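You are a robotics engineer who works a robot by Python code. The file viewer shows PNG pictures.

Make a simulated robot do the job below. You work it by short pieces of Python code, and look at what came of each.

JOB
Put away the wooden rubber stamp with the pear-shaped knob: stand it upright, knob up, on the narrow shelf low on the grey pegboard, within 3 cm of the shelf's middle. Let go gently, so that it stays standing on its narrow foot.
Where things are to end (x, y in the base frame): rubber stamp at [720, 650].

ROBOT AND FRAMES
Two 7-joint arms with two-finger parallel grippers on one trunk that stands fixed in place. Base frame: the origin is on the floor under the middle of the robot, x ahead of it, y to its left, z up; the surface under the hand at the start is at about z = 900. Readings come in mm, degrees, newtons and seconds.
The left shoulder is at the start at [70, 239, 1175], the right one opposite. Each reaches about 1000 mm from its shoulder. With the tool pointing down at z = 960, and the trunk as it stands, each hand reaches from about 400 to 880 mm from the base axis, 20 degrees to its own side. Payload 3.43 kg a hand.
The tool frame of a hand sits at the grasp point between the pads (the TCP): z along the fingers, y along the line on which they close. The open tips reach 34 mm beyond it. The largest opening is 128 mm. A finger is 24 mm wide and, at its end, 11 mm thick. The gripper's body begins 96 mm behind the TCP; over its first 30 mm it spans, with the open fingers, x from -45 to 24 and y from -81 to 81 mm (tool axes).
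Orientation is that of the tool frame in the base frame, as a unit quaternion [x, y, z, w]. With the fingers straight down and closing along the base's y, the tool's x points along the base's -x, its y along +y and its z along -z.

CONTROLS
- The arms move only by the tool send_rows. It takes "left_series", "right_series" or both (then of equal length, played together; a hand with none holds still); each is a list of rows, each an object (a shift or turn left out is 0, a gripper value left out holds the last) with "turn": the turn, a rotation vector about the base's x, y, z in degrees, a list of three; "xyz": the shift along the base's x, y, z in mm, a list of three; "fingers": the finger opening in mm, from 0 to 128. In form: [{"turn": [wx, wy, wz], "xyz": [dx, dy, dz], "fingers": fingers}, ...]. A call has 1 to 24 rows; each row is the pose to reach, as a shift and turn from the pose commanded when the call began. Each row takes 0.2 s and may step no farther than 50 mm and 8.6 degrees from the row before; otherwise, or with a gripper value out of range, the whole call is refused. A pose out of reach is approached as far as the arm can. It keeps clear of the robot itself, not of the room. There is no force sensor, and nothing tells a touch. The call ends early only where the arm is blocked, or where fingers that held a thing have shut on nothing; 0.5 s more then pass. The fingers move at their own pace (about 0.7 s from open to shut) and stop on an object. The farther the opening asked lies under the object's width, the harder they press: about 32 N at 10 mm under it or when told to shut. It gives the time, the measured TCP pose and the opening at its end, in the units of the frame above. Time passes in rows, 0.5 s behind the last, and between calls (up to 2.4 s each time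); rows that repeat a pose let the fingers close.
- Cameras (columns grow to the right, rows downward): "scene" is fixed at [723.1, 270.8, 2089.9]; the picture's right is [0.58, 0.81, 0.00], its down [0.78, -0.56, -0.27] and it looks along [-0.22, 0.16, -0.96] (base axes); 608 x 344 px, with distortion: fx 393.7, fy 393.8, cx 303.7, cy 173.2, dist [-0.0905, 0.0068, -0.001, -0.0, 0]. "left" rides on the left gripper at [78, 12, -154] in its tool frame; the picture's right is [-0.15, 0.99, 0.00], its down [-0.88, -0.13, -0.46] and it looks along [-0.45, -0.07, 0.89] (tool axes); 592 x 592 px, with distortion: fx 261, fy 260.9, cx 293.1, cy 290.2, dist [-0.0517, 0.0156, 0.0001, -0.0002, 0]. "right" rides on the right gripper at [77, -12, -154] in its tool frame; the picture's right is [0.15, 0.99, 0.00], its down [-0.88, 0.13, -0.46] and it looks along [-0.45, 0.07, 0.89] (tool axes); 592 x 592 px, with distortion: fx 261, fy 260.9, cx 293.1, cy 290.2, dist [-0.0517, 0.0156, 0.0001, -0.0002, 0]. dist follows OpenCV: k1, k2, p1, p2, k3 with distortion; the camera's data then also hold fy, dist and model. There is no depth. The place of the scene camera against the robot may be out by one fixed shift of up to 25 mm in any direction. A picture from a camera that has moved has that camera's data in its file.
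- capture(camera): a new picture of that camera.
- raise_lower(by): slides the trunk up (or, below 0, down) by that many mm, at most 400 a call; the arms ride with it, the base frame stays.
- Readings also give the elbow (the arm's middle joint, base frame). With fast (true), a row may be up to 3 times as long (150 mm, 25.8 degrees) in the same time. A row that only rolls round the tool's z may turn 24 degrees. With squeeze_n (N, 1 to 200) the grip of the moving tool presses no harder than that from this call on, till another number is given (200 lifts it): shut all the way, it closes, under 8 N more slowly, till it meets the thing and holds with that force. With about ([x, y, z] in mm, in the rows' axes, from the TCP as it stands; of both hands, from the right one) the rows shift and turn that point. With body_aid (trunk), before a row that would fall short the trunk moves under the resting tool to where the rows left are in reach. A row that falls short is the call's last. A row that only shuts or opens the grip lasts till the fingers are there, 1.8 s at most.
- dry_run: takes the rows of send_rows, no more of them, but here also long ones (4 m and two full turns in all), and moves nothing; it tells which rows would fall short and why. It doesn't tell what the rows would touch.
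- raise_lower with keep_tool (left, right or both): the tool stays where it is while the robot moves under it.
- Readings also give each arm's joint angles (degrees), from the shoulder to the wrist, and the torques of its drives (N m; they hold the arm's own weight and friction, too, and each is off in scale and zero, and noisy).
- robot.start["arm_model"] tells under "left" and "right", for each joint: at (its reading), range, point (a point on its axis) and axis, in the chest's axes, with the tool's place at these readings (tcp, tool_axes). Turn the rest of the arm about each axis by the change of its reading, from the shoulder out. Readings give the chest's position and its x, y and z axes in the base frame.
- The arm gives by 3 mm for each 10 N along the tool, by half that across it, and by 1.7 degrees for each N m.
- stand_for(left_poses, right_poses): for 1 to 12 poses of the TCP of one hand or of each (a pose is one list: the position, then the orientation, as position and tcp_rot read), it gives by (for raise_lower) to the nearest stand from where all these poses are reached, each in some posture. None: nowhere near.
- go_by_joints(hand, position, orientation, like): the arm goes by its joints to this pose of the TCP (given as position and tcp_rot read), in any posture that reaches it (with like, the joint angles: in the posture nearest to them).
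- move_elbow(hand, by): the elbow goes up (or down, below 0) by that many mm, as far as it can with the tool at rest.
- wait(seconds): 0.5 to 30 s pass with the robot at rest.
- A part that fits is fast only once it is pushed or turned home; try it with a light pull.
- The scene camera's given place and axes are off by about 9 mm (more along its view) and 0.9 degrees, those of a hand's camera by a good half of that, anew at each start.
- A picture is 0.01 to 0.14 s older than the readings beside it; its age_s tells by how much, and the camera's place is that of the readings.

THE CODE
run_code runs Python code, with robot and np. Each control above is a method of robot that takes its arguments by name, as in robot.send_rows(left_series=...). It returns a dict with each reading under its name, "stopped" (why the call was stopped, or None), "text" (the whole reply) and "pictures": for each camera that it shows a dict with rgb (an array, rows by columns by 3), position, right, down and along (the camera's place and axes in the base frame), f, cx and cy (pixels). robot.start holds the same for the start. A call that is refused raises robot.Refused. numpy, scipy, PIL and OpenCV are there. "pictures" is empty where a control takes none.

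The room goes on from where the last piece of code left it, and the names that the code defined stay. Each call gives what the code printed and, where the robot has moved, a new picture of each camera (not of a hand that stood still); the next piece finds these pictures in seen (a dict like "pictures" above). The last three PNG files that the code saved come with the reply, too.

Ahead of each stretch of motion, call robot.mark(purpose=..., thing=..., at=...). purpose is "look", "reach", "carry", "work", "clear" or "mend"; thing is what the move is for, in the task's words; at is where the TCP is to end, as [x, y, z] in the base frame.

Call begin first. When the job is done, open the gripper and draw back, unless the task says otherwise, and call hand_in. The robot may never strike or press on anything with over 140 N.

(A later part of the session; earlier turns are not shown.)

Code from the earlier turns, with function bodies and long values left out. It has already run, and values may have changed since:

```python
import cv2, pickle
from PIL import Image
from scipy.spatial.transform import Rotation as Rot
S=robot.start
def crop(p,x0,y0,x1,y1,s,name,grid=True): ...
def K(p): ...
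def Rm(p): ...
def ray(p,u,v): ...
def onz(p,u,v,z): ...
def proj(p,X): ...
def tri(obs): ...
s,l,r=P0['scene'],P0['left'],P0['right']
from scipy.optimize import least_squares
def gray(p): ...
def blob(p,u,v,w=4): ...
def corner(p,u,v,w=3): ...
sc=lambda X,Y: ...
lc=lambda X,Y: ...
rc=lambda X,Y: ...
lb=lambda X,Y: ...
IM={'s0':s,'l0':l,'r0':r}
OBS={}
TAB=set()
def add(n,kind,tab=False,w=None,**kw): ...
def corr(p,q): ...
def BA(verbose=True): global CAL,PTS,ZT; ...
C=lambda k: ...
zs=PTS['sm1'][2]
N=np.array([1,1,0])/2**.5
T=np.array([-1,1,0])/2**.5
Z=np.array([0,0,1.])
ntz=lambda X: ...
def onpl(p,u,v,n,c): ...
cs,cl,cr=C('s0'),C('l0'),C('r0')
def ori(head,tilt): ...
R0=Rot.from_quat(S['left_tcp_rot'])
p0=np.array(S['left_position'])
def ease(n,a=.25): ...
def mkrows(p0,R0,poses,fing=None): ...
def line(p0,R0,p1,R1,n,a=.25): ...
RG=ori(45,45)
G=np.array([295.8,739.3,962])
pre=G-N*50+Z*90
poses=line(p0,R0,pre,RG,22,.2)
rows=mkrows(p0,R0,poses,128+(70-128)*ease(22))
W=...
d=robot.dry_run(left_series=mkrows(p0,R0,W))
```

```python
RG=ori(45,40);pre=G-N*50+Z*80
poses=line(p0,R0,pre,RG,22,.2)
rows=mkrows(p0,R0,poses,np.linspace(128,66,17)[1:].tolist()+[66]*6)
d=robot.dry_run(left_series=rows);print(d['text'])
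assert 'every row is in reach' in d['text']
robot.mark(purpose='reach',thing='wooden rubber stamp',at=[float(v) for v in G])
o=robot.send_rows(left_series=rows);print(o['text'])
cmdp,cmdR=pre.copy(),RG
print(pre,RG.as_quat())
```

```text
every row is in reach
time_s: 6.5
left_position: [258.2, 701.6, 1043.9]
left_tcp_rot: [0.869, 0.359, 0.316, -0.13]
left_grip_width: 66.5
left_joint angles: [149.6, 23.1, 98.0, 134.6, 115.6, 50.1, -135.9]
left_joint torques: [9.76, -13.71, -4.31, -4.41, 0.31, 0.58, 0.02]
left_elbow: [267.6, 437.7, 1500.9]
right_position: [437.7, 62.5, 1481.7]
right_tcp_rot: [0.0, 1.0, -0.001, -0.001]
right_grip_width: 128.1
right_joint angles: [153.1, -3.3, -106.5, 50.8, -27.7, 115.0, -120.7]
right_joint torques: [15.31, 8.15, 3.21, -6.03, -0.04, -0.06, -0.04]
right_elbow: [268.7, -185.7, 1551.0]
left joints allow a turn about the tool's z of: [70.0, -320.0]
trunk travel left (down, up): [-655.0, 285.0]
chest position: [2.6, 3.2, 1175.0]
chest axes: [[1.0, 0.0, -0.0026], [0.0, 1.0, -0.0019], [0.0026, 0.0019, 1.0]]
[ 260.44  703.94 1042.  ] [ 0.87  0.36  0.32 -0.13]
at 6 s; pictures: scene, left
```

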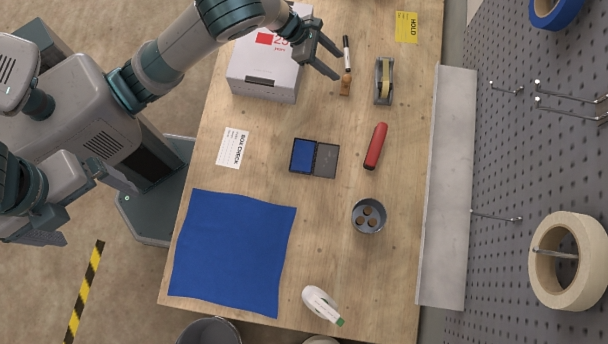

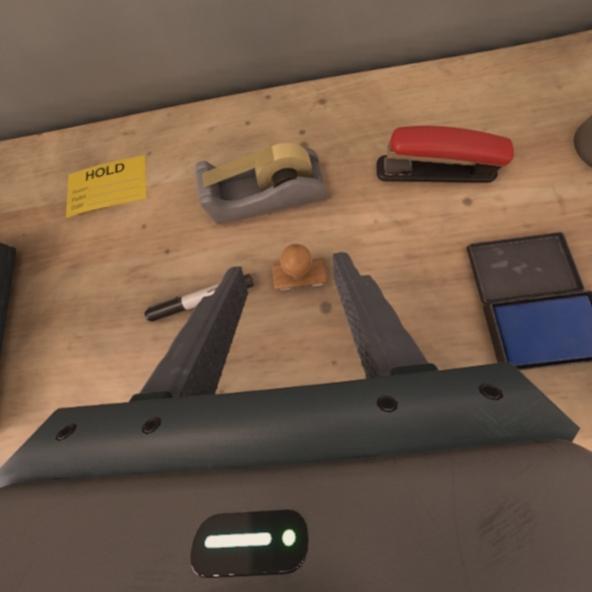

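```python
IM['l1']=seen['left'];S1=seen['scene'];o1=o
for n in ['k1','k3','k7','k8','k9']:
    uv=proj(C('l1'),PTS[n])[0];print(n,uv)
add('k1','b',1,w=8,l1=(325,307));add('k3','b',1,w=6,l1=(466,202));add('k7','b',1,w=5,l1=(275,126));add('k8','b',1,w=5,l1=(322,101));add('k9','b',1,l1=(212,117))
print({n:OBS[n].get('l1') for n in OBS if 'l1' in OBS[n]})
add('h1','c',1,s0=sc(1071,50),l0=(539,38),l1=(67,174))
add('h2','c',1,s0=sc(1070,174),l0=(489,99),l1=(146,155))
add('h3','c',1,s0=sc(979,166),l0=(469,76),l1=(146,198))
add('h4','c',1,s0=sc(984,43),l0=(518,11),l1=(66,217))
BA()
crop(IM['l1'],255,230,345,320,11,'a.png')
```

```text
k1 [326.49 303.88]
k3 [466.6 199.3]
k7 [303.85 143.16]
k8 [322.06  99.35]
k9 [247.68 120.9 ]
{'k1': (np.float64(325.5650016909986), np.float64(307.56845949989855)), 'k3': (np.float64(467.2235072901257), np.float64(201.0774833213889)), 'k7': (275, 126), 'k8': (np.float64(321.7060430155865), np.float64(101.20540886800718)), 'k9': (212, 117)}
{'s': array([-0.34, -8.55, 23.44, -0.36, -0.15,  0.42]), 'l': array([ 4.06, -4.3 , -0.36, -0.04, -0.05,  0.1 ]), 'r': array([ 0.56, -0.9 , -0.29, -0.02,  0.25,  0.03])} table 906.3910274270496 2.5083332658434845
k1 [285.2 688.  906.5] [1.  1.  2.6] {'s0': 0.5, 'l0': 0.3, 'r0': 0.7, 'l1': 0.5}
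k2 [172.7 420.2 906.4] [1.4 1.4 2.5] {'s0': 0.1, 'l0': 0.2, 'r0': 0.1}
k3 [499.7 628.1 906.5] [1.3 0.6 2.5] {'s0': 0.3, 'l0': 0.1, 'r0': 0.2, 'l1': 0.2}
k4 [572.  376.4 906.4] [1.7 1.  2.5] {'s0': 0.2, 'l0': 0.1, 'r0': 0.1}
k5 [666.9 359.3 906.4] [1.9 1.1 2.5] {'s0': 0.1, 'l0': 0.1}
k6 [789.8 540.  906.4] [1.9 1.3 2.5] {'s0': 0.2, 'l0': 0.2}
k7 [450.5 855.  906.4] [1.3 2.  2.5] {'s0': 1.4, 'l0': 2.1, 'r0': 1.0, 'l1': 29.8}
k8 [525.5 874.3 906.3] [1.3 1.2 2.5] {'s0': 0.6, 'l0': 0.2, 'r0': 0.7, 'l1': 0.9}
k9 [435.9 947.9 906.6] [1.3 1.9 2.5] {'s0': 1.0, 'l0': 1.8, 'r0': 0.6, 'l1': 32.7}
k10 [241.3 429.4 906.4] [1.3 1.3 2.5] {'s0': 0.1, 'l0': 0.0, 'r0': 0.0}
p1 [182.3 347.5 906.3] [1.5 1.5 2.5] {'s0': 0.1, 'l0': 0.1, 'r0': 0.2}
p2 [238.8 398.3 906.4] [1.4 1.3 2.5] {'s0': 0.2, 'l0': 0.1, 'r0': 0.2}
p3 [323.  303.9 906.4] [1.6 1.3 2.5] {'s0': 0.0, 'l0': 0.0, 'r0': 0.1}
p4 [266.8 253.2 906.4] [1.6 1.4 2.5] {'s0': 0.2, 'l0': 0.1, 'r0': 0.2}
cl1 [291.2 157.8 909.3] [1.9 1.6 3.4] {'s0': 0.1, 'l0': 0.2, 'r0': 0.2}
cl2 [525.6 378.7 910.2] [1.6 1.  3.3] {'s0': 0.2, 'l0': 0.2, 'r0': 0.0}
cl3 [751.8 148.5 907.8] [2.6 1.5 4.5] {'s0': 0.2, 'r0': 0.2}
ink [522.1 523.8 912.8] [1.4 1.  3.3] {'s0': 0.3, 'l0': 0.2, 'r0': 0.2}
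sm1 [ 714.2  668.4 1263.7] [1.6 1.4 2.3] {'s0': 0.2, 'l0': 0.2, 'r0': 0.3}
shb [ 565.5  878.8 1261.6] [1.6 2.3 3.1] {'s0': 0.1, 'l0': 0.1}
boxtop [ 248.8  570.5 1016.4] [1.3 1.1 2.9] {'s0': 0.4, 'l0': 1.0, 'r0': 0.8}
knob [294.9 738.2 965.5] [1.2 1.4 3.2] {'s0': 0.2, 'l0': 0.4, 'r0': 0.7}
h1 [ 211.9 1123.8  906.2] [1.5 2.3 2.5] {'s0': 1.0, 'l0': 0.3, 'l1': 0.4}
h2 [ 305.7 1037.6  906.4] [1.3 1.9 2.5] {'s0': 0.4, 'l0': 0.2, 'l1': 0.2}
h3 [256.1 983.5 906.3] [1.3 1.7 2.5] {'s0': 0.3, 'l0': 0.3, 'l1': 0.4}
h4 [ 160.7 1066.5  906.5] [1.5 2.2 2.5] {'s0': 3.3, 'l0': 0.4, 'l1': 0.1}
at 6 s; pictures: a.png
```

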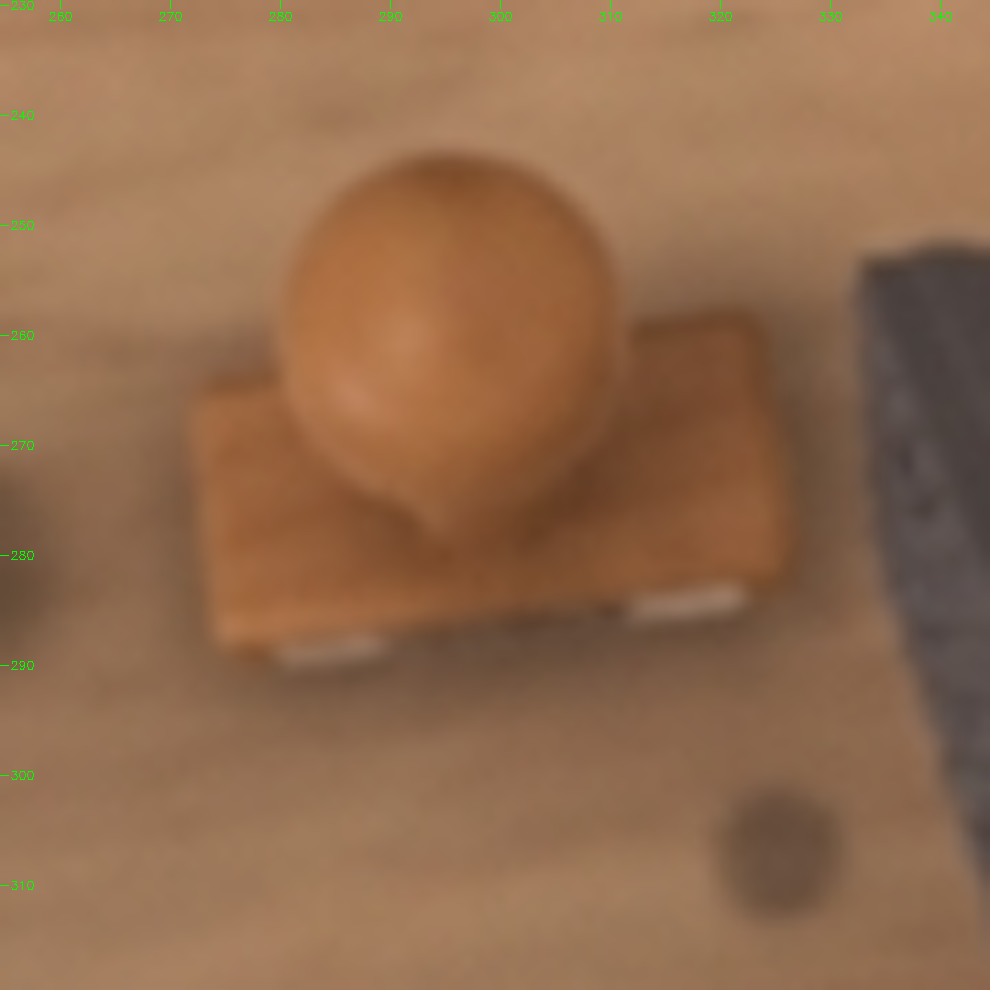

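```python
del OBS['k7']['l1']; del OBS['h4']['s0']
add('k9','b',1,l1=(247,123))
add('f1','n',0,s0=(339.3,93.5),l0=(347.5,120.5),r0=(540.5,180.5),l1=(327,280.5))
add('f2','n',0,s0=(347.8,94.5),l0=(356,128.3),r0=(542.5,190),l1=(323.3,257.5))
add('f3','n',0,l0=(364.7,96),r0=(564.5,166),l1=(274,287.5))
add('knob','n',0,l1=(295.7,259.8))
BA()
for n in ['f1','f2','f3','knob']:print(n,ntz(PTS[n]))
f4=onz(C('l1'),271.7,264.5,PTS['f2'][2]);print(ntz(f4))
ctr=(PTS['f1']+PTS['f2']+PTS['f3']+f4)/4;print('ctr',ctr,ntz(ctr))
def tool(o):return np.array(o['left_position']),Rot.from_quat(o['left_tcp_rot'])
tp,tR=tool(o1);w=o1['left_grip_width']
for sy in(-1,1):
  for x in (-12,12):
    X=tp+tR.apply([x,sy*w/2,34]);print(sy,x,proj(IM['l1'],X),proj(C('l1'),X))
crop(IM['l1'],205,235,375,325,6,'a.png')
# knob profile from the right camera
def overlay(p,pts,box,s,name):
    crop(p,*box,s,name);im=np.array(Image.open(name))
    for u,v in proj(p,pts):cv2.circle(im,(int((u-box[0]+.5)*s),int((v-box[1]+.5)*s)),2,(0,255,255),-1)
    Image.fromarray(im).save(name)
ax=np.array([[ctr[0],ctr[1],ZT+h] for h in range(0,91,10)])
overlay(C('r0'),ax,(522,150,592,210),14,'b.png')
```

```text
{'s': array([ 0.03, -2.02, 21.6 , -0.13, -0.23,  0.37]), 'l': array([ 1.91, -1.03,  0.61,  0.25,  0.05,  0.11]), 'r': array([-1.04,  0.86, -1.04,  0.14,  0.13, -0.05])} table 903.0108941870186 2.3566523657651794
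k1 [283.7 688.4 903. ] [1.  0.9 2.4] {'s0': 0.3, 'l0': 0.4, 'r0': 0.4, 'l1': 0.6}
k2 [171.1 418.5 903. ] [1.3 1.4 2.4] {'s0': 0.1, 'l0': 0.1, 'r0': 0.1}
k3 [499.9 627.8 903.1] [1.2 0.6 2.3] {'s0': 0.2, 'l0': 0.1, 'r0': 0.1, 'l1': 0.1}
k4 [572.5 374.7 903. ] [1.7 0.9 2.4] {'s0': 0.2, 'l0': 0.1, 'r0': 0.1}
k5 [667.7 357.7 903. ] [1.9 1.1 2.4] {'s0': 0.1, 'l0': 0.1}
k6 [790.6 539.2 903. ] [1.8 1.3 2.4] {'s0': 0.1, 'l0': 0.1}
k7 [449.3 850.5 903. ] [1.2 1.1 2.4] {'s0': 0.1, 'l0': 0.1, 'r0': 0.1}
k8 [526.  875.8 902.9] [1.2 1.  2.4] {'s0': 0.2, 'l0': 0.1, 'r0': 0.2, 'l1': 0.1}
k9 [434.7 944.8 903. ] [1.2 1.2 2.4] {'s0': 0.2, 'l0': 0.1, 'r0': 0.1, 'l1': 0.1}
k10 [240.1 427.7 903. ] [1.3 1.2 2.4] {'s0': 0.1, 'l0': 0.0, 'r0': 0.1}
p1 [180.8 345.4 903. ] [1.4 1.4 2.4] {'s0': 0.1, 'l0': 0.1, 'r0': 0.1}
p2 [237.6 396.5 903. ] [1.3 1.2 2.4] {'s0': 0.2, 'l0': 0.1, 'r0': 0.2}
p3 [322.4 301.7 903. ] [1.5 1.2 2.4] {'s0': 0.1, 'l0': 0.0, 'r0': 0.1}
p4 [265.9 250.7 903. ] [1.6 1.4 2.4] {'s0': 0.2, 'l0': 0.1, 'r0': 0.2}
cl1 [290.6 154.9 905.8] [1.8 1.5 3.3] {'s0': 0.1, 'l0': 0.1, 'r0': 0.1}
cl2 [526.  377.  906.4] [1.6 0.9 3.2] {'s0': 0.2, 'l0': 0.1, 'r0': 0.0}
cl3 [753.3 146.  904.2] [2.6 1.4 4.5] {'s0': 0.1, 'r0': 0.1}
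ink [522.3 522.7 909.1] [1.4 1.  3.2] {'s0': 0.3, 'l0': 0.2, 'r0': 0.2}
sm1 [ 716.   667.3 1261.9] [1.5 1.3 2.2] {'s0': 0.2, 'l0': 0.1, 'r0': 0.0}
shb [ 566.9  877.8 1261.3] [1.5 2.3 3.1] {'s0': 0.2, 'l0': 0.1}
boxtop [ 248.1  569.2 1014.2] [1.3 1.1 2.8] {'s0': 0.4, 'l0': 1.0, 'r0': 0.8}
knob [294.8 736.3 964.3] [1.  1.1 2.8] {'s0': 0.4, 'l0': 1.0, 'r0': 0.6, 'l1': 0.3}
h1 [ 209.7 1127.6  902.9] [1.5 2.  2.4] {'s0': 0.9, 'l0': 0.3, 'l1': 0.2}
h2 [ 304.3 1040.7  903.1] [1.3 1.6 2.4] {'s0': 0.3, 'l0': 0.2, 'l1': 0.3}
h3 [254.3 986.  903. ] [1.2 1.5 2.4] {'s0': 0.1, 'l0': 0.1, 'l1': 0.1}
h4 [ 158.5 1070.2  903. ] [1.4 1.9 2.4] {'l0': 0.1, 'l1': 0.1}
f1 [306.9 704.4 918.4] [0.9 0.9 2.8] {'s0': 0.2, 'l0': 0.2, 'r0': 0.5, 'l1': 0.1}
f2 [326.7 724.4 917.8] [1.  0.9 2.8] {'s0': 0.3, 'l0': 0.4, 'r0': 0.3, 'l1': 0.4}
f3 [263.7 748.7 915.9] [1.  1.3 3.1] {'l0': 0.7, 'r0': 0.1, 'l1': 0.3}
f1 [715.1 281.1 918.4]
f2 [743.2 281.2 917.8]
f3 [715.9 343.  915.9]
knob [729.1 312.2 964.3]
[744.  343.  917.8]
ctr [295.2  736.55 917.49] [729.6 312.1 917.5]
-1 -12 [[256.3  288.39]] [[253.56 290.9 ]]
-1 12 [[249.78 260.69]] [[246.86 263.2 ]]
1 -12 [[338.93 277.56]] [[336.36 279.9 ]]
1 12 [[336.79 248.63]] [[334.01 250.98]]
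at 6 s; pictures: a.png, b.png
```

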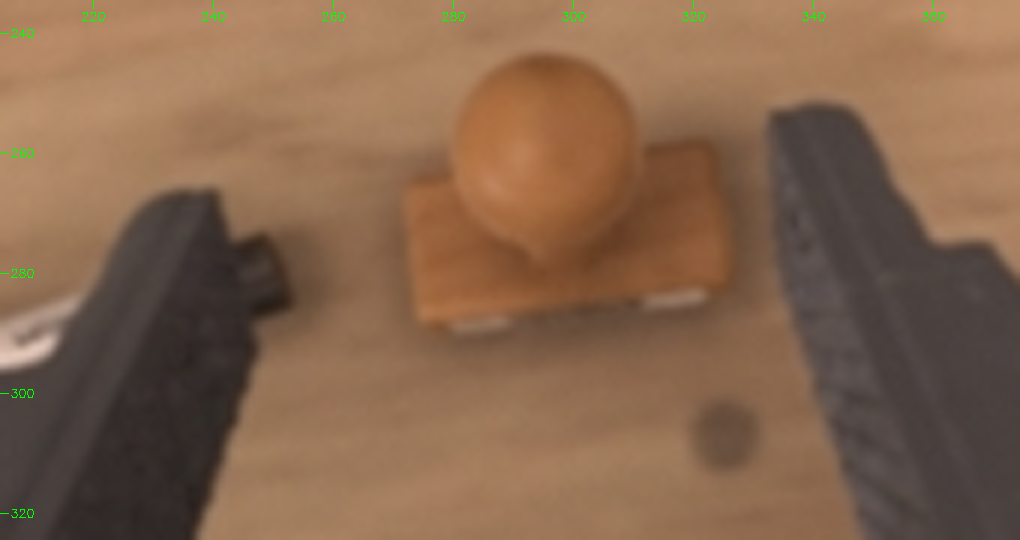

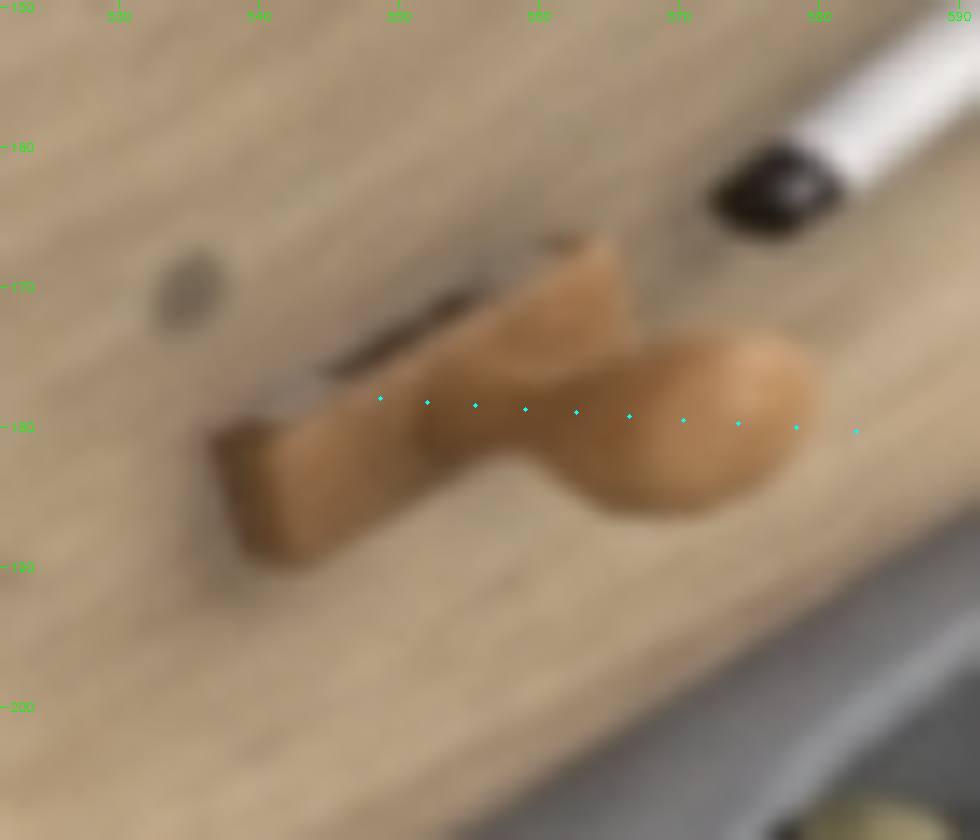

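```python
Rtc=Rot.from_quat(S['left_tcp_rot']).inv().as_matrix()@Rm(l); ptc=Rot.from_quat(S['left_tcp_rot']).inv().apply(l['position']-np.array(S['left_position']))
print(ptc,Rtc)
def toolof(p):
    R=Rot.from_matrix(Rm(p)@Rtc.T);return p['position']-R.apply(ptc),R
c=robot.capture(camera='left');print(c['text'])
for k,w in(('l0',127.8),('l1',66.5)):
    tp,tR=toolof(IM[k]);print(k,tp,np.degrees((tR*RG.inv()).as_rotvec()))
    for sy in(-1,1):
        for x in (-12,12):
            X=tp+tR.apply([x,sy*w/2,34]);print(sy,x,proj(IM[k],X),proj(C(k),X))
crop(l,170,230,420,320,5,'a.png');crop(r,170,230,420,320,5,'b.png')
tp=np.array(S['right_position']);tR=Rot.from_quat(S['right_tcp_rot'])
for sy in(-1,1):
    for x in (-12,12):
        X=tp+tR.apply([x,sy*64,34]);print('r',sy,x,proj(r,X),proj(C('r0'),X))
```

```text
[  78.9    9.6 -154.3] [[-0.15 -0.88 -0.45]
 [ 0.99 -0.13 -0.07]
 [-0.   -0.46  0.89]]
taken
l0 [ 450.3  553.1 1478.1] [-46.68 -19.34 128.25]
-1 -12 [[220.74 294.57]] [[217.95 297.14]]
-1 12 [[212.46 267.75]] [[209.49 270.32]]
1 -12 [[377.93 273.63]] [[375.46 275.89]]
1 12 [[377.85 244.55]] [[375.17 246.8 ]]
l1 [ 257.99  700.88 1042.23] [-0.07  0.04  0.02]
-1 -12 [[257.21 289.7 ]] [[254.5 292.2]]
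-1 12 [[250.74 262.26]] [[247.84 264.76]]
1 -12 [[339.27 278.77]] [[336.72 281.1 ]]
1 12 [[337.1  250.13]] [[334.35 252.47]]
r -1 -12 [[207.97 271.29]] [[209.08 270.82]]
r -1 12 [[208.06 241.88]] [[209.32 241.51]]
r 1 -12 [[366.29 292.55]] [[366.55 292.17]]
r 1 12 [[374.65 265.46]] [[374.91 265.2 ]]
at 6 s; pictures: a.png, b.png
```

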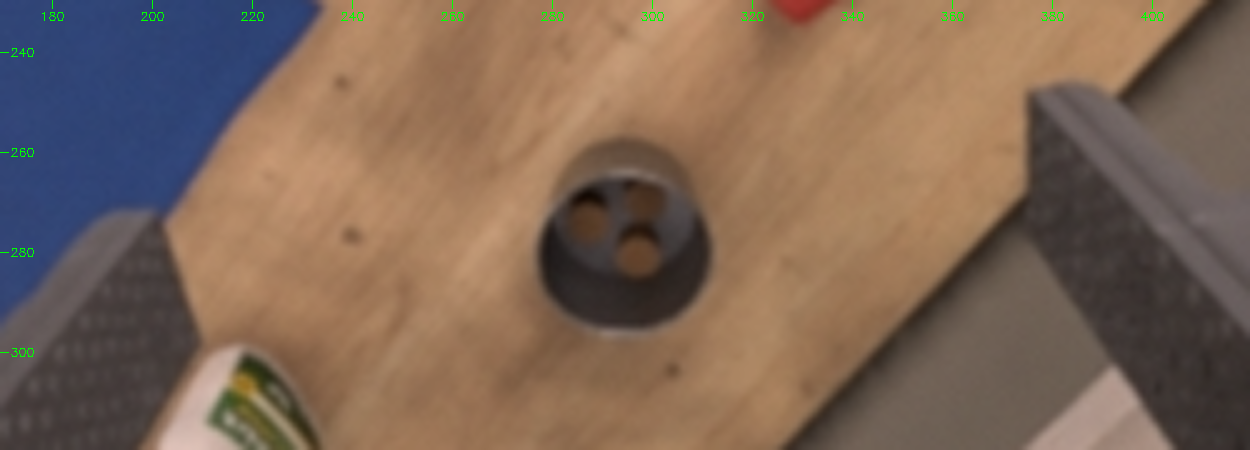

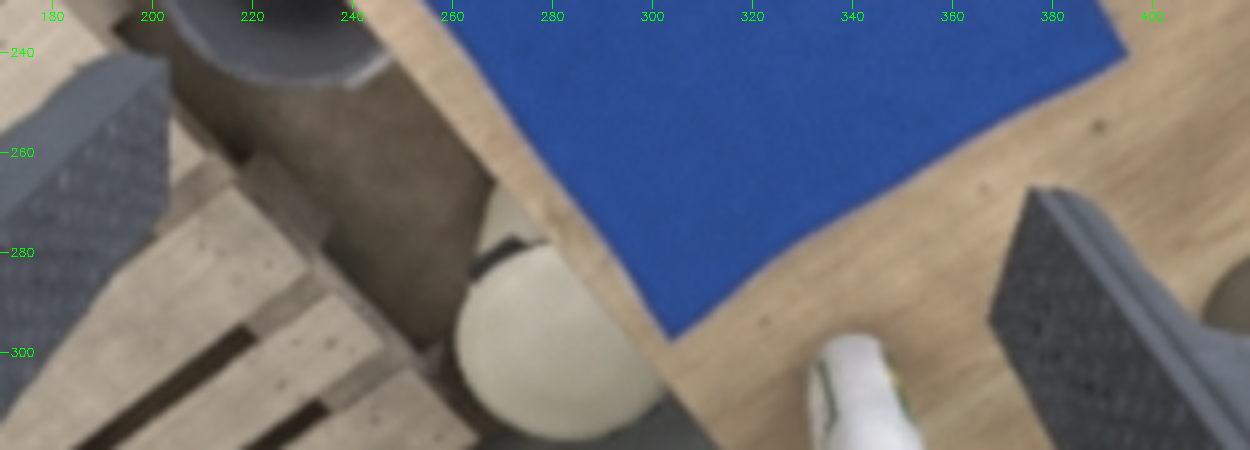

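```python
zt=RG.apply([0,0,1])
delta=N*50.5-T*3.3-Z*79.5-8*zt
g=cmdp+delta
rows=mkrows(cmdp,cmdR,line(cmdp,cmdR,g,RG,7,.4),np.linspace(66,54,4)[1:].tolist()+[54]*4)
robot.mark(purpose='reach',thing='wooden rubber stamp',at=[float(v) for v in g])
o=robot.send_rows(left_series=rows);print(o['text']);cmdp=g.copy();print(g)
```

```text
time_s: 8.4
left_position: [292.3, 732.3, 969.3]
left_tcp_rot: [0.868, 0.36, 0.314, -0.132]
left_grip_width: 53.2
left_joint angles: [140.1, 31.0, 108.6, 128.5, 127.1, 51.4, -140.0]
left_joint torques: [10.91, -13.33, -4.26, -3.62, 0.43, 0.65, 0.0]
left_elbow: [303.3, 486.2, 1436.0]
right_position: [437.7, 62.4, 1481.8]
right_tcp_rot: [0.0, 1.0, 0.0, -0.001]
right_grip_width: 128.1
right_joint angles: [153.1, -3.2, -106.5, 51.1, -27.6, 114.9, -120.7]
right_joint torques: [14.44, 7.73, 3.24, -6.06, 0.02, -0.05, -0.04]
right_elbow: [270.0, -186.2, 1549.5]
left joints allow a turn about the tool's z of: [90.0, -350.0]
trunk travel left (down, up): [-655.0, 285.0]
chest position: [3.4, 3.0, 1174.7]
chest axes: [[1.0, 0.0, -0.0027], [0.0, 1.0, -0.0021], [0.0027, 0.0021, 1.0]]
[294.85 733.68 968.63]
at 8 s; pictures: scene, left
```

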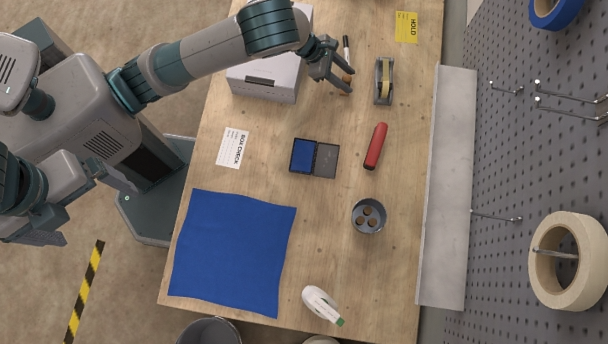

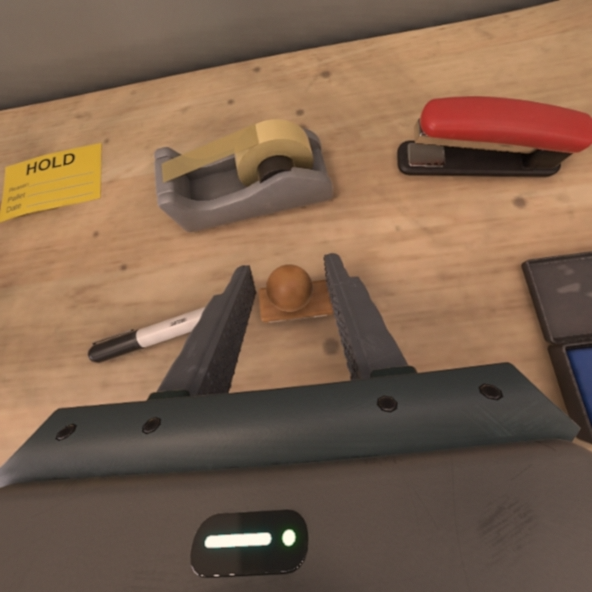

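```python
IM['l2']=seen['left'];S2=seen['scene'];o2=o
add('k1','b',1,w=11,l2=(331,346));add('k3','b',1,w=8,l2=(519,202));add('k8','b',1,w=6,l2=(325,74));add('k9','b',1,l2=(230.5,101))
add('h2','c',1,l2=(101,143));add('h3','c',1,l2=(100,199))
add('knob','n',0,l2=(289.3,287.5))
BA(False)
tp,tR=toolof(IM['l2']);print(tp,PTS['knob'],tR.inv().apply(PTS['knob']-tp),PTS['sm1'])
pts=[tp+tR.apply([x,y-3,z]) for x in(-12,0,12) for y in(-27,27) for z in(34,8)]+[tp+tR.apply([0,-3,8])]
overlay(C('l2'),pts,(225,240,365,350),7,'a.png')
```

```text
{'s': array([ 1.19, -2.46, 22.13, -0.13, -0.29,  0.35]), 'l': array([ 2.47, -1.2 ,  0.54,  0.24,  0.02,  0.07]), 'r': array([-0.55,  1.14, -0.97,  0.15,  0.14, -0.07])} table 903.8544283237018 2.159891066229076
[293.07 730.59 968.27] [295.09 735.47 965.8 ] [ 2.16 -2.01  5.02] [ 715.62  667.54 1262.08]
at 8 s; pictures: a.png
```

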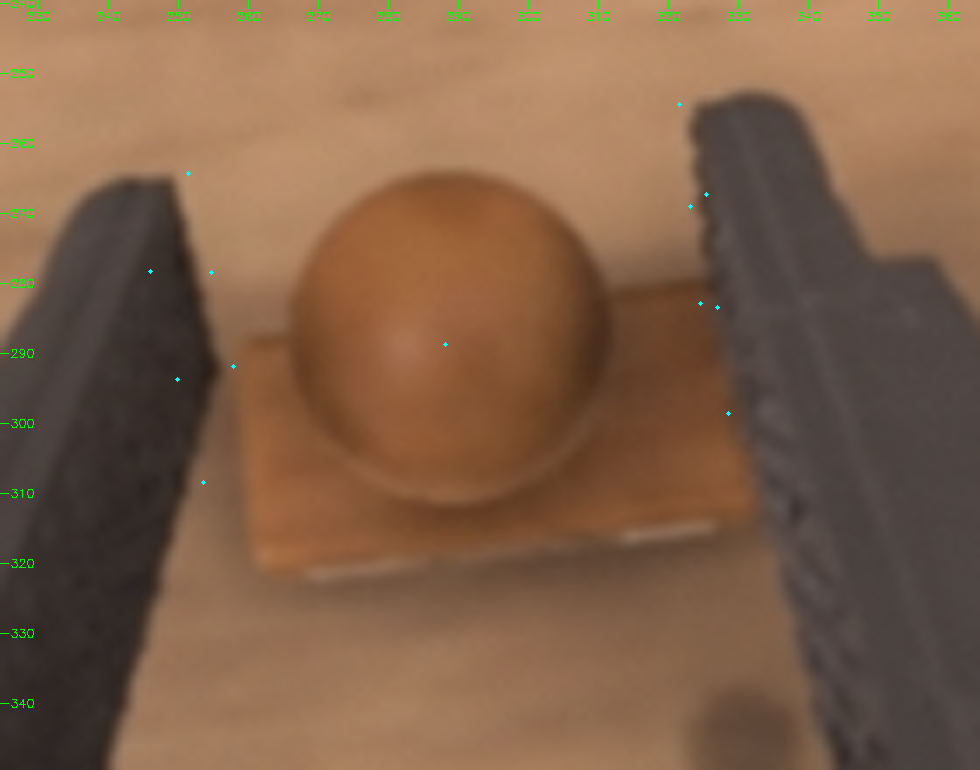

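```python
o=robot.send_rows(left_series=[{'fingers':0}],squeeze_n=22);print(o['text'])
```

```text
time_s: 10.3
left_position: [292.8, 732.6, 969.4]
left_tcp_rot: [0.868, 0.36, 0.314, -0.132]
left_grip_width: 29.7
left_joint angles: [140.0, 31.0, 108.6, 128.4, 127.1, 51.3, -139.8]
left_joint torques: [10.62, -13.58, -3.65, -2.91, 0.18, 0.5, 0.0]
left_elbow: [305.1, 485.4, 1434.8]
right_position: [437.6, 62.6, 1481.7]
right_tcp_rot: [0.0, 1.0, -0.001, -0.001]
right_grip_width: 128.1
right_joint angles: [153.1, -3.2, -106.5, 51.0, -27.6, 114.9, -120.7]
right_joint torques: [15.04, 7.54, 3.24, -6.12, -0.05, -0.02, -0.05]
right_elbow: [270.0, -186.2, 1549.5]
left joints allow a turn about the tool's z of: [90.0, -350.0]
trunk travel left (down, up): [-655.0, 285.0]
chest position: [3.3, 2.9, 1174.7]
chest axes: [[1.0, 0.0, -0.0026], [0.0, 1.0, -0.002], [0.0026, 0.002, 1.0]]
at 10 s; pictures: scene, left
```

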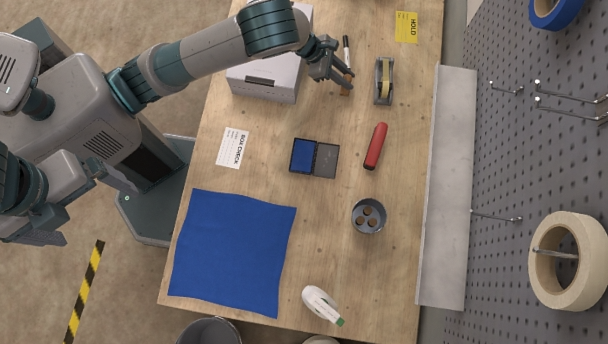

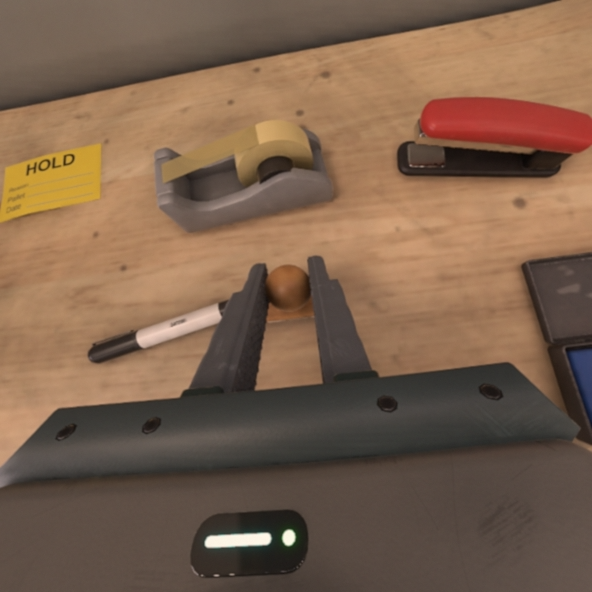

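```python
IM['l3']=seen['left'];S3=seen['scene'];o3=o
W=lambda n,t,z:N*n+T*t+Z*z
def bez(cp,n,a=.25):
    from math import comb
    u=np.linspace(0,1,600)[:,None];k=len(cp)-1
    P=sum(comb(k,i)*u**i*(1-u)**(k-i)*cp[i] for i in range(k+1))
    L=np.r_[0,np.cumsum(np.linalg.norm(np.diff(P,axis=0),axis=1))]
    return np.array([np.interp(ease(n,a)*L[-1],L,P[:,j]) for j in range(3)]).T
hov=W(969.5,-51,1362)
path=bez([cmdp,cmdp+Z*230,W(740,60,1400),W(840,-51,1405),hov],24,.25)
print(np.array([ntz(p) for p in path]))
rows=mkrows(cmdp,cmdR,[(p,RG) for p in path])
d=robot.dry_run(left_series=rows);print(d['text'])
assert 'every row is in reach' in d['text']
assert all(p[2]>1355 for p in path if p@N>875)
robot.mark(purpose='carry',thing='wooden rubber stamp',at=[float(v) for v in W(969.5,-51,1328)])
o=robot.send_rows(left_series=rows);print(o['text']);cmdp=hov.copy();print(hov)
```

```text
[[ 727.3  310.3  971.9]
 [ 727.3  310.   981.7]
 [ 727.4  308.8  998. ]
 [ 727.6  305.7 1020.7]
 [ 728.1  299.3 1049.4]
 [ 729.2  288.3 1083.7]
 [ 731.   272.9 1119.7]
 [ 733.7  254.4 1154.2]
 [ 737.2  233.4 1187.2]
 [ 741.9  210.1 1218.4]
 [ 748.   184.8 1247.8]
 [ 755.5  157.9 1275.4]
 [ 765.   129.6 1300.9]
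 [ 776.8  100.2 1324. ]
 [ 791.6   70.1 1344.4]
 [ 810.1   39.9 1361.2]
 [ 833.2   10.7 1373.5]
 [ 861.8  -15.3 1380. ]
 [ 892.4  -34.  1379.9]
 [ 919.6  -44.3 1375.8]
 [ 941.4  -48.9 1370.5]
 [ 957.   -50.6 1366. ]
 [ 966.4  -51.  1363. ]
 [ 969.5  -51.  1362. ]]
every row is in reach
time_s: 16.3
left_position: [719.0, 647.1, 1362.4]
left_tcp_rot: [0.869, 0.36, 0.315, -0.131]
left_grip_width: 29.7
left_joint angles: [127.9, 2.2, 97.6, 51.5, 62.3, 67.1, -11.9]
left_joint torques: [25.13, -6.03, -6.47, -4.96, 0.17, -0.87, -0.04]
left_elbow: [411.3, 287.2, 1435.2]
right_position: [437.8, 62.7, 1481.7]
right_tcp_rot: [0.0, 1.0, -0.001, -0.001]
right_grip_width: 128.1
right_joint angles: [153.2, -3.4, -106.4, 50.9, -27.6, 115.0, -120.6]
right_joint torques: [14.85, 7.73, 3.36, -5.76, -0.01, -0.03, -0.07]
right_elbow: [269.1, -185.3, 1551.0]
left joints allow a turn about the tool's z of: [170.0, -180.0]
trunk travel left (down, up): [-655.0, 285.0]
chest position: [4.3, 2.5, 1174.0]
chest axes: [[1.0, 0.0, -0.0039], [0.0, 1.0, -0.0015], [0.0039, 0.0015, 1.0]]
[ 721.6   649.48 1362.  ]
at 16 s; pictures: scene, left
```

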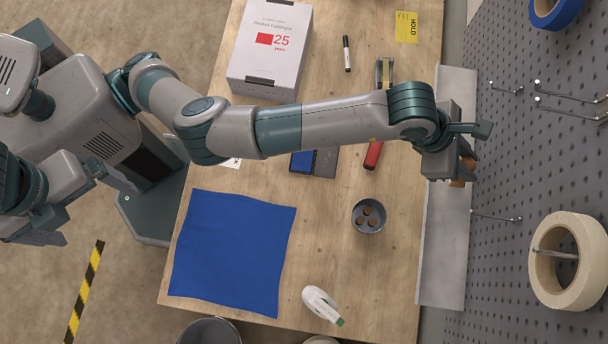

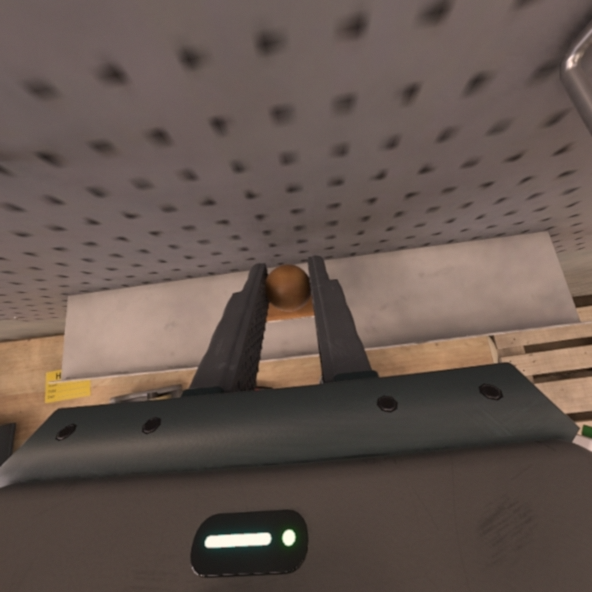

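```python
IM['l4']=seen['left'];S4=seen['scene'];o4=o
def multi(items,name):
    ims=[]
    for p,box,s_ in items:
        crop(p,*box,s_,'t.bmp');ims.append(np.array(Image.open('t.bmp')))
    H=max(i.shape[0] for i in ims)
    Image.fromarray(np.hstack([np.pad(i,((0,H-i.shape[0]),(0,4),(0,0))) for i in ims])).save(name)
multi([(IM['l4'],(40,280,100,400),8),(IM['l4'],(525,215,592,335),8)],'a.png')
multi([(IM['l3'],(255,250,325,335),8),(IM['l4'],(255,250,325,335),8),(S4,(430,130,490,200),9)],'b.png')
multi([(s,(425,50,485,85),12),(s,(410,290,470,325),12)],'c.png')
print(proj(C('l4'),PTS['shb']))
```

```text
[[ 70.01 296.59]]
at 16 s; pictures: a.png, b.png, c.png
```

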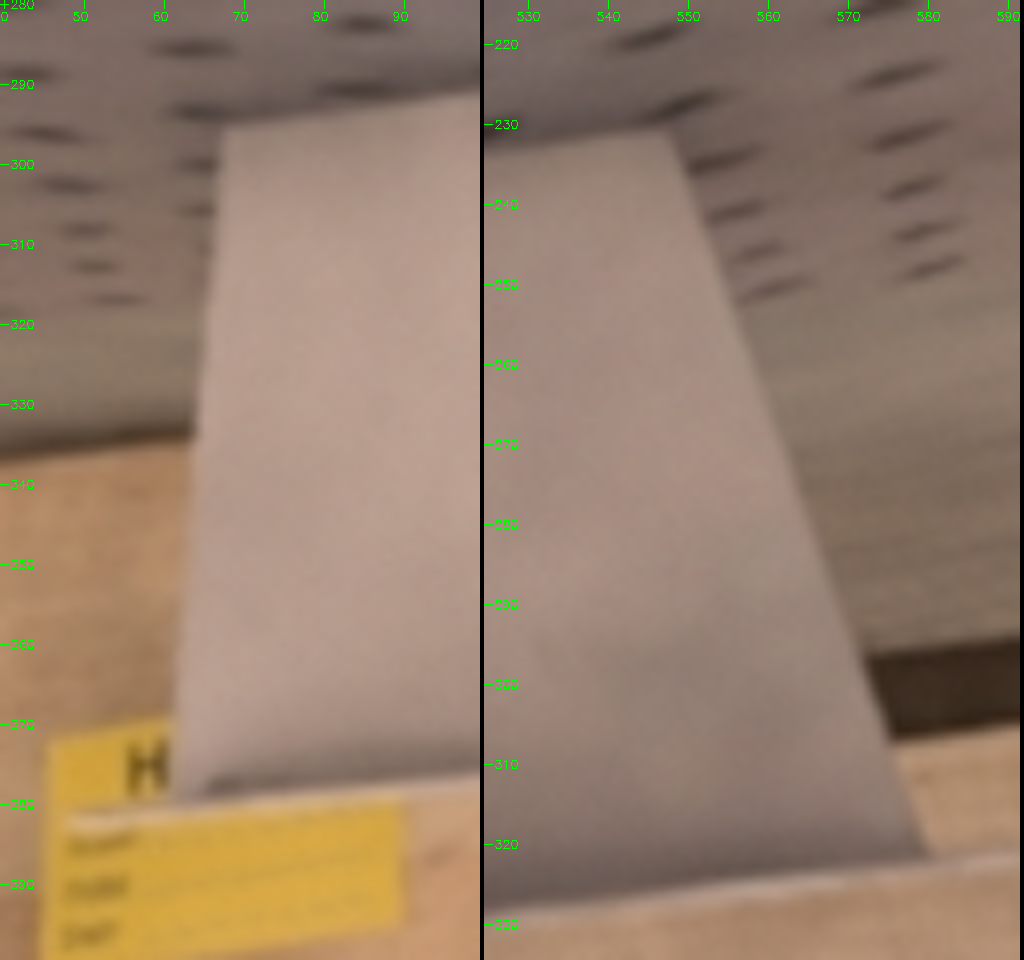

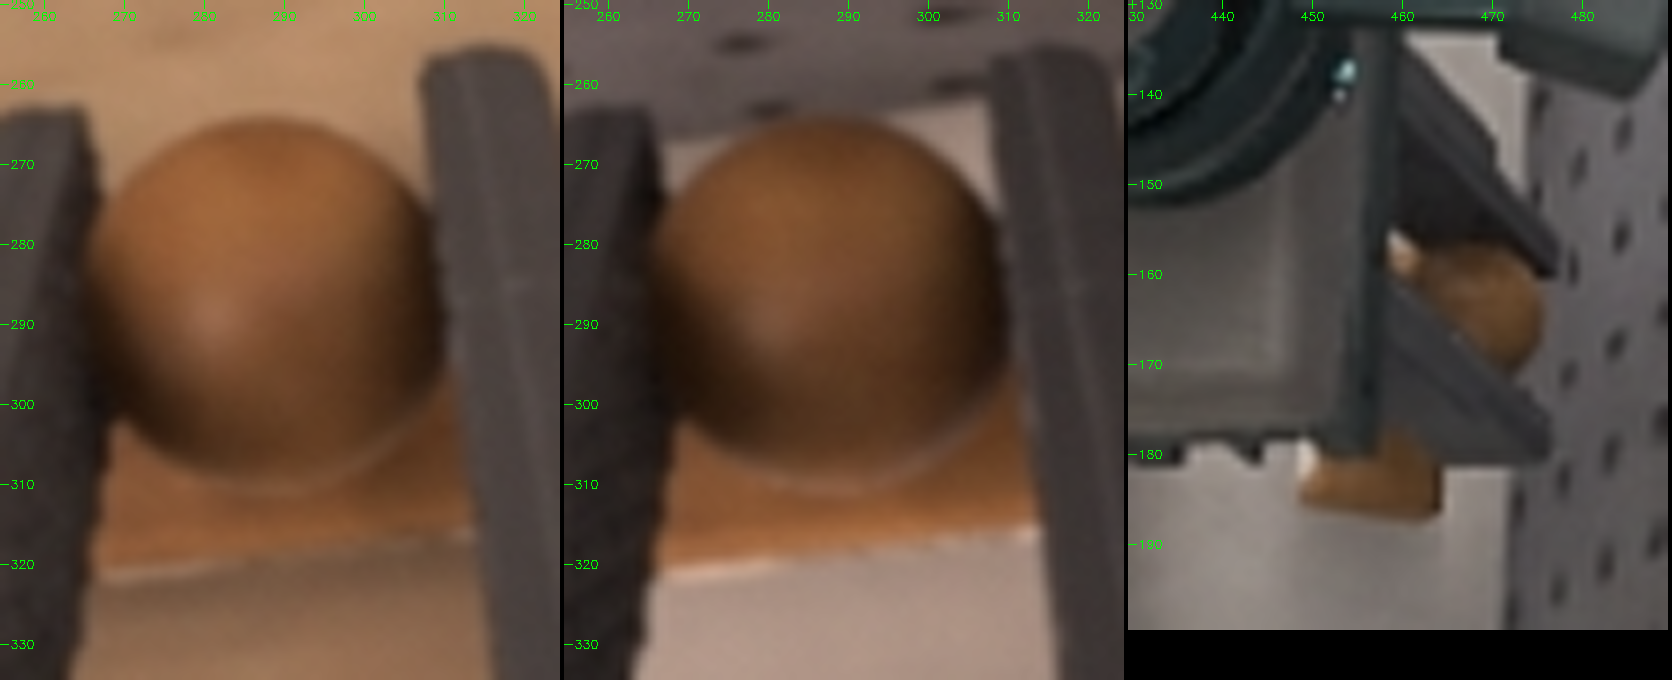

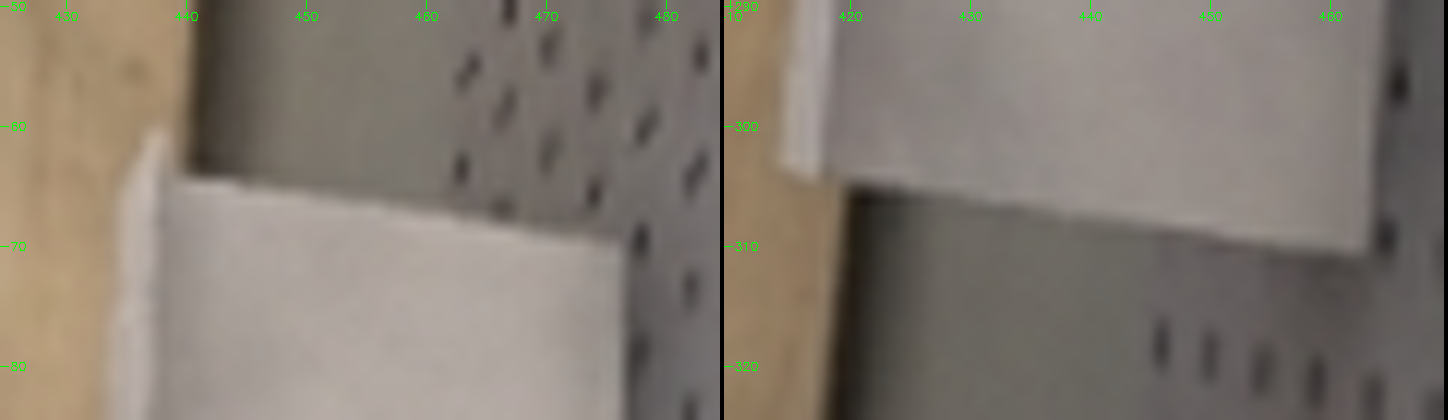

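```python
add('shb','n',0,s0=(476.6,69.7),l4=(67.3,295.2))
add('shr','n',0,s0=(463.2,310.9),l4=(547.5,230.3))
add('lipl','n',0,s0=(437.8,60.2),l0=(477,232),l4=(48.3,382.3))
add('knob4','n',0,s0=(467.5,164.5),l4=(288,287.5))
print(proj(C('l4'),[PTS[k] for k in('h1','h3','h4')]))
add('h3','c',1,l4=(90.5,395));add('h1','c',1,l4=(45.5,372))
BA()
for n in ['shb','shr','lipl','sm1','knob4','knob']:print(n,ntz(PTS[n]))
tp,tR=toolof(IM['l4']);print(ntz(tp),tR.inv().apply(PTS['knob4']-tp),np.degrees((tR*RG.inv()).as_rotvec()))
tp,tR=toolof(IM['l3']);print(ntz(tp),np.degrees((tR*RG.inv()).as_rotvec()))
```

```text
[[ 46.03 372.76]
 [ 89.95 395.89]
 [ 44.67 403.7 ]]
{'s': array([ 1.05, -6.42, 21.71, -0.38, -0.26,  0.1 ]), 'l': array([ 3.92, -1.18,  0.65,  0.16,  0.  , -0.22]), 'r': array([-0.41,  1.77, -1.11, -0.04,  0.15, -0.32])} table 903.6006371885328 2.1216872038150014
k1 [283.8 686.7 903.6] [0.9 0.5 2.2] {'s0': 0.4, 'l0': 0.6, 'r0': 0.6, 'l1': 0.2, 'l2': 0.6}
k2 [172.9 416.8 903.6] [1.  0.8 2.2] {'s0': 0.1, 'l0': 0.1, 'r0': 0.0}
k3 [500.6 627.8 903.7] [0.9 0.5 2.1] {'s0': 0.1, 'l0': 0.1, 'r0': 0.1, 'l1': 0.1, 'l2': 0.1}
k4 [574.2 375.1 903.6] [1.1 0.9 2.2] {'s0': 0.1, 'l0': 0.1, 'r0': 0.1}
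k5 [669.4 358.5 903.6] [1.3 1.  2.2] {'s0': 0.0, 'l0': 0.0}
k6 [791.4 540.6 903.6] [1.3 1.  2.2] {'s0': 0.1, 'l0': 0.1}
k7 [448.8 849.6 903.6] [1.  0.9 2.2] {'s0': 0.1, 'l0': 0.1, 'r0': 0.1}
k8 [525.1 875.  903.5] [1.  0.7 2.1] {'s0': 0.3, 'l0': 0.1, 'r0': 0.3, 'l1': 0.2, 'l2': 0.1}
k9 [433.7 943.2 903.5] [0.9 0.9 2.1] {'s0': 0.2, 'l0': 0.1, 'r0': 0.2, 'l1': 0.2, 'l2': 0.1}
k10 [241.8 426.4 903.6] [1.  0.8 2.2] {'s0': 0.1, 'l0': 0.1, 'r0': 0.1}
p1 [182.9 343.9 903.6] [1.1 0.8 2.2] {'s0': 0.1, 'l0': 0.0, 'r0': 0.1}
p2 [239.4 395.2 903.6] [1.  0.8 2.2] {'s0': 0.2, 'l0': 0.1, 'r0': 0.2}
p3 [324.5 300.9 903.6] [1.1 0.8 2.2] {'s0': 0.1, 'l0': 0.1, 'r0': 0.2}
p4 [268.3 249.7 903.6] [1.1 0.9 2.2] {'s0': 0.2, 'l0': 0.2, 'r0': 0.2}
cl1 [293.5 154.2 907.5] [1.2 1.  3.1] {'s0': 0.1, 'l0': 0.1, 'r0': 0.1}
cl2 [527.6 377.1 907.7] [1.1 0.9 3. ] {'s0': 0.1, 'l0': 0.1, 'r0': 0.0}
cl3 [755.7 147.3 906.5] [1.6 1.2 4.2] {'s0': 0.1, 'r0': 0.1}
ink [523.3 522.7 910.1] [1.1 0.9 3. ] {'s0': 0.3, 'l0': 0.2, 'r0': 0.2}
sm1 [ 714.9  668.9 1262.9] [1.1 0.9 2.2] {'s0': 0.3, 'l0': 0.3, 'r0': 0.2}
shb [ 565.3  878.5 1261.8] [0.9 1.  2.2] {'s0': 0.2, 'l0': 0.2, 'l4': 0.3}
boxtop [ 248.8  568.3 1014. ] [1.3 0.9 2.7] {'s0': 0.4, 'l0': 1.1, 'r0': 0.8}
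knob [295.6 734.2 965.7] [0.9 0.7 2.5] {'s0': 0.5, 'l0': 1.5, 'r0': 0.4, 'l1': 0.3, 'l2': 0.5}
h1 [ 208.6 1124.   903.4] [0.9 1.2 2.2] {'s0': 0.9, 'l0': 0.2, 'l1': 0.3, 'l4': 0.3}
h2 [ 303.4 1038.1  903.7] [0.9 1.1 2.1] {'s0': 0.2, 'l0': 0.3, 'l1': 0.1, 'l2': 0.2}
h3 [253.6 983.4 903.6] [0.8 1.  2.1] {'s0': 0.1, 'l0': 0.1, 'l1': 0.1, 'l2': 0.2, 'l4': 0.2}
h4 [ 157.7 1066.5  903.6] [0.9 1.2 2.2] {'l0': 0.2, 'l1': 0.2}
f1 [307.5 703.  919.3] [0.9 0.6 2.5] {'s0': 0.2, 'l0': 0.2, 'r0': 0.6, 'l1': 0.2}
f2 [327.1 722.9 918.7] [0.9 0.7 2.5] {'s0': 0.3, 'l0': 0.4, 'r0': 0.4, 'l1': 0.5}
f3 [264.2 746.8 916.7] [0.9 0.9 2.7] {'l0': 0.6, 'r0': 0.1, 'l1': 0.3}
shr [ 949.8  495.9 1261.6] [1.4 0.8 2.6] {'s0': 0.1, 'l4': 0.0}
lipl [ 496.8  809.4 1275.1] [0.9 0.8 2.1] {'s0': 0.1, 'l0': 0.2, 'l4': 0.2}
knob4 [ 722.6  653.1 1356.2] [0.9 1.4 5.1] {'s0': 0.5, 'l4': 0.2}
shb [1020.9  221.5 1261.8]
shr [1022.3 -321.  1261.6]
lipl [ 923.7  221.  1275.1]
sm1 [ 978.5  -32.5 1262.9]
knob4 [ 972.8  -49.1 1356.2]
knob [728.2 310.2 965.7]
[ 967.3  -50.7 1362.1] [ 0.45 -1.56  8.03] [-0.06 -0.05  0.05]
[724.3 309.1 968.5] [-0.09  0.15  0.09]
at 16 s; pictures: none, as the robot has not moved
```

```python
zs_=[-3,-10,-18,-25,-30,-33,-35,-36,-36.5]
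pl=cmdp+Z*zs_[-1]
robot.mark(purpose='carry',thing='wooden rubber stamp',at=[float(v) for v in pl])
o=robot.send_rows(left_series=[{'xyz':[0,0,z]} for z in zs_]);print(o['text']);cmdp=pl.copy();print(pl)
```

```text
time_s: 18.1
left_position: [719.2, 648.1, 1328.1]
left_tcp_rot: [0.869, 0.36, 0.315, -0.13]
left_grip_width: 29.7
left_joint angles: [126.4, 0.0, 99.1, 58.4, 64.5, 62.9, -15.6]
left_joint torques: [23.71, -5.2, -7.31, -4.79, 0.16, -0.75, -0.05]
left_elbow: [419.7, 272.5, 1427.9]
right_position: [437.8, 62.6, 1481.7]
right_tcp_rot: [0.0, 1.0, -0.001, -0.001]
right_grip_width: 128.1
right_joint angles: [153.2, -3.4, -106.4, 50.9, -27.6, 115.0, -120.6]
right_joint torques: [14.73, 8.09, 3.22, -6.14, 0.01, -0.06, -0.09]
right_elbow: [269.1, -185.3, 1551.0]
left joints allow a turn about the tool's z of: [180.0, -190.0]
trunk travel left (down, up): [-655.0, 285.0]
chest position: [4.2, 2.4, 1174.0]
chest axes: [[1.0, 0.0, -0.0039], [0.0, 1.0, -0.0014], [0.0039, 0.0014, 1.0]]
[ 721.6   649.48 1325.5 ]
at 18 s; pictures: scene, left
```

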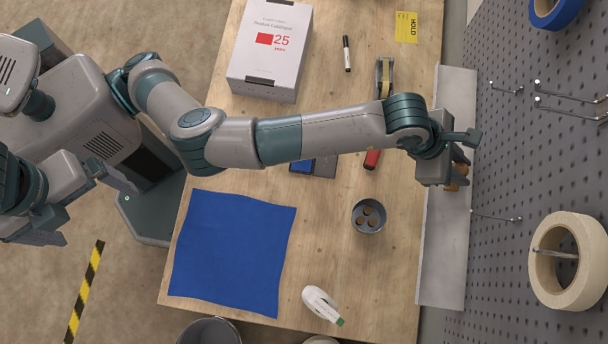

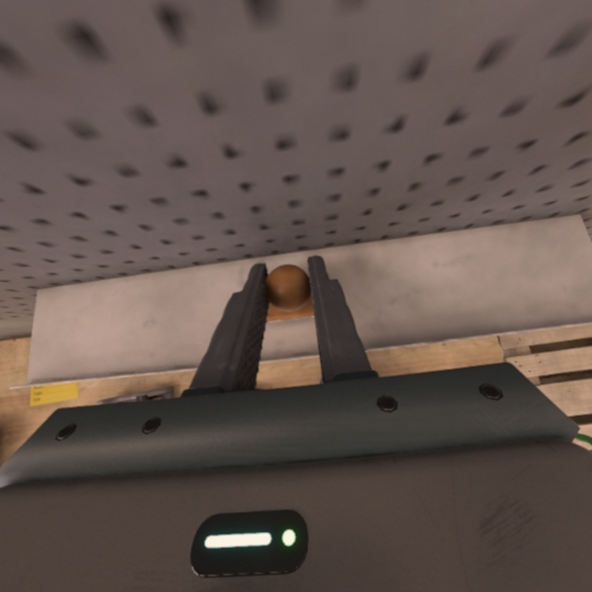

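```python
IM['l5']=seen['left'];S5=seen['scene'];o5=o
tp,tR=toolof(IM['l5']);print(ntz(tp),np.degrees((tR*RG.inv()).as_rotvec()))
print(proj(C('l5'),[PTS[k] for k in('shb','shr','lipl')]))
multi([(IM['l5'],(0,275,60,400),8),(IM['l5'],(540,195,592,250),8)],'a.png')
multi([(IM['l3'],(255,250,325,345),8),(IM['l4'],(255,250,325,345),8),(IM['l5'],(255,250,325,345),8)],'b.png')
multi([(S4,(425,140,485,210),10),(S5,(425,140,485,210),10)],'c.png')
for k in('l3','l4','l5'):
    im=IM[k]['rgb'].astype(float)
    print(k,(im[313:328,284:298,2]).mean(1).round(0),im[260:269,284:292,2].mean(1).round(0))
```

```text
[ 966.7  -51.6 1326.9] [0.08 0.05 0.01]
[[ 37.07 288.73]
 [579.99 212.52]
 [ 10.32 386.8 ]]
l3 [46. 48. 50. 54. 57. 61. 65. 65. 65. 66. 67. 69. 71. 73. 75.] [103. 102. 103. 101.  84.  60.  50.  48.  48.]
l4 [ 50.  53.  58.  66.  77.  92. 108. 119. 125. 127. 129. 130. 131. 133. 134.] [72. 70. 68. 64. 54. 42. 35. 33. 33.]
l5 [ 49.  52.  57.  63.  70.  82.  93.  98. 101. 104. 108. 112. 115. 120. 123.] [124. 125. 127. 119.  85.  47.  34.  33.  32.]
at 18 s; pictures: a.png, b.png, c.png
```

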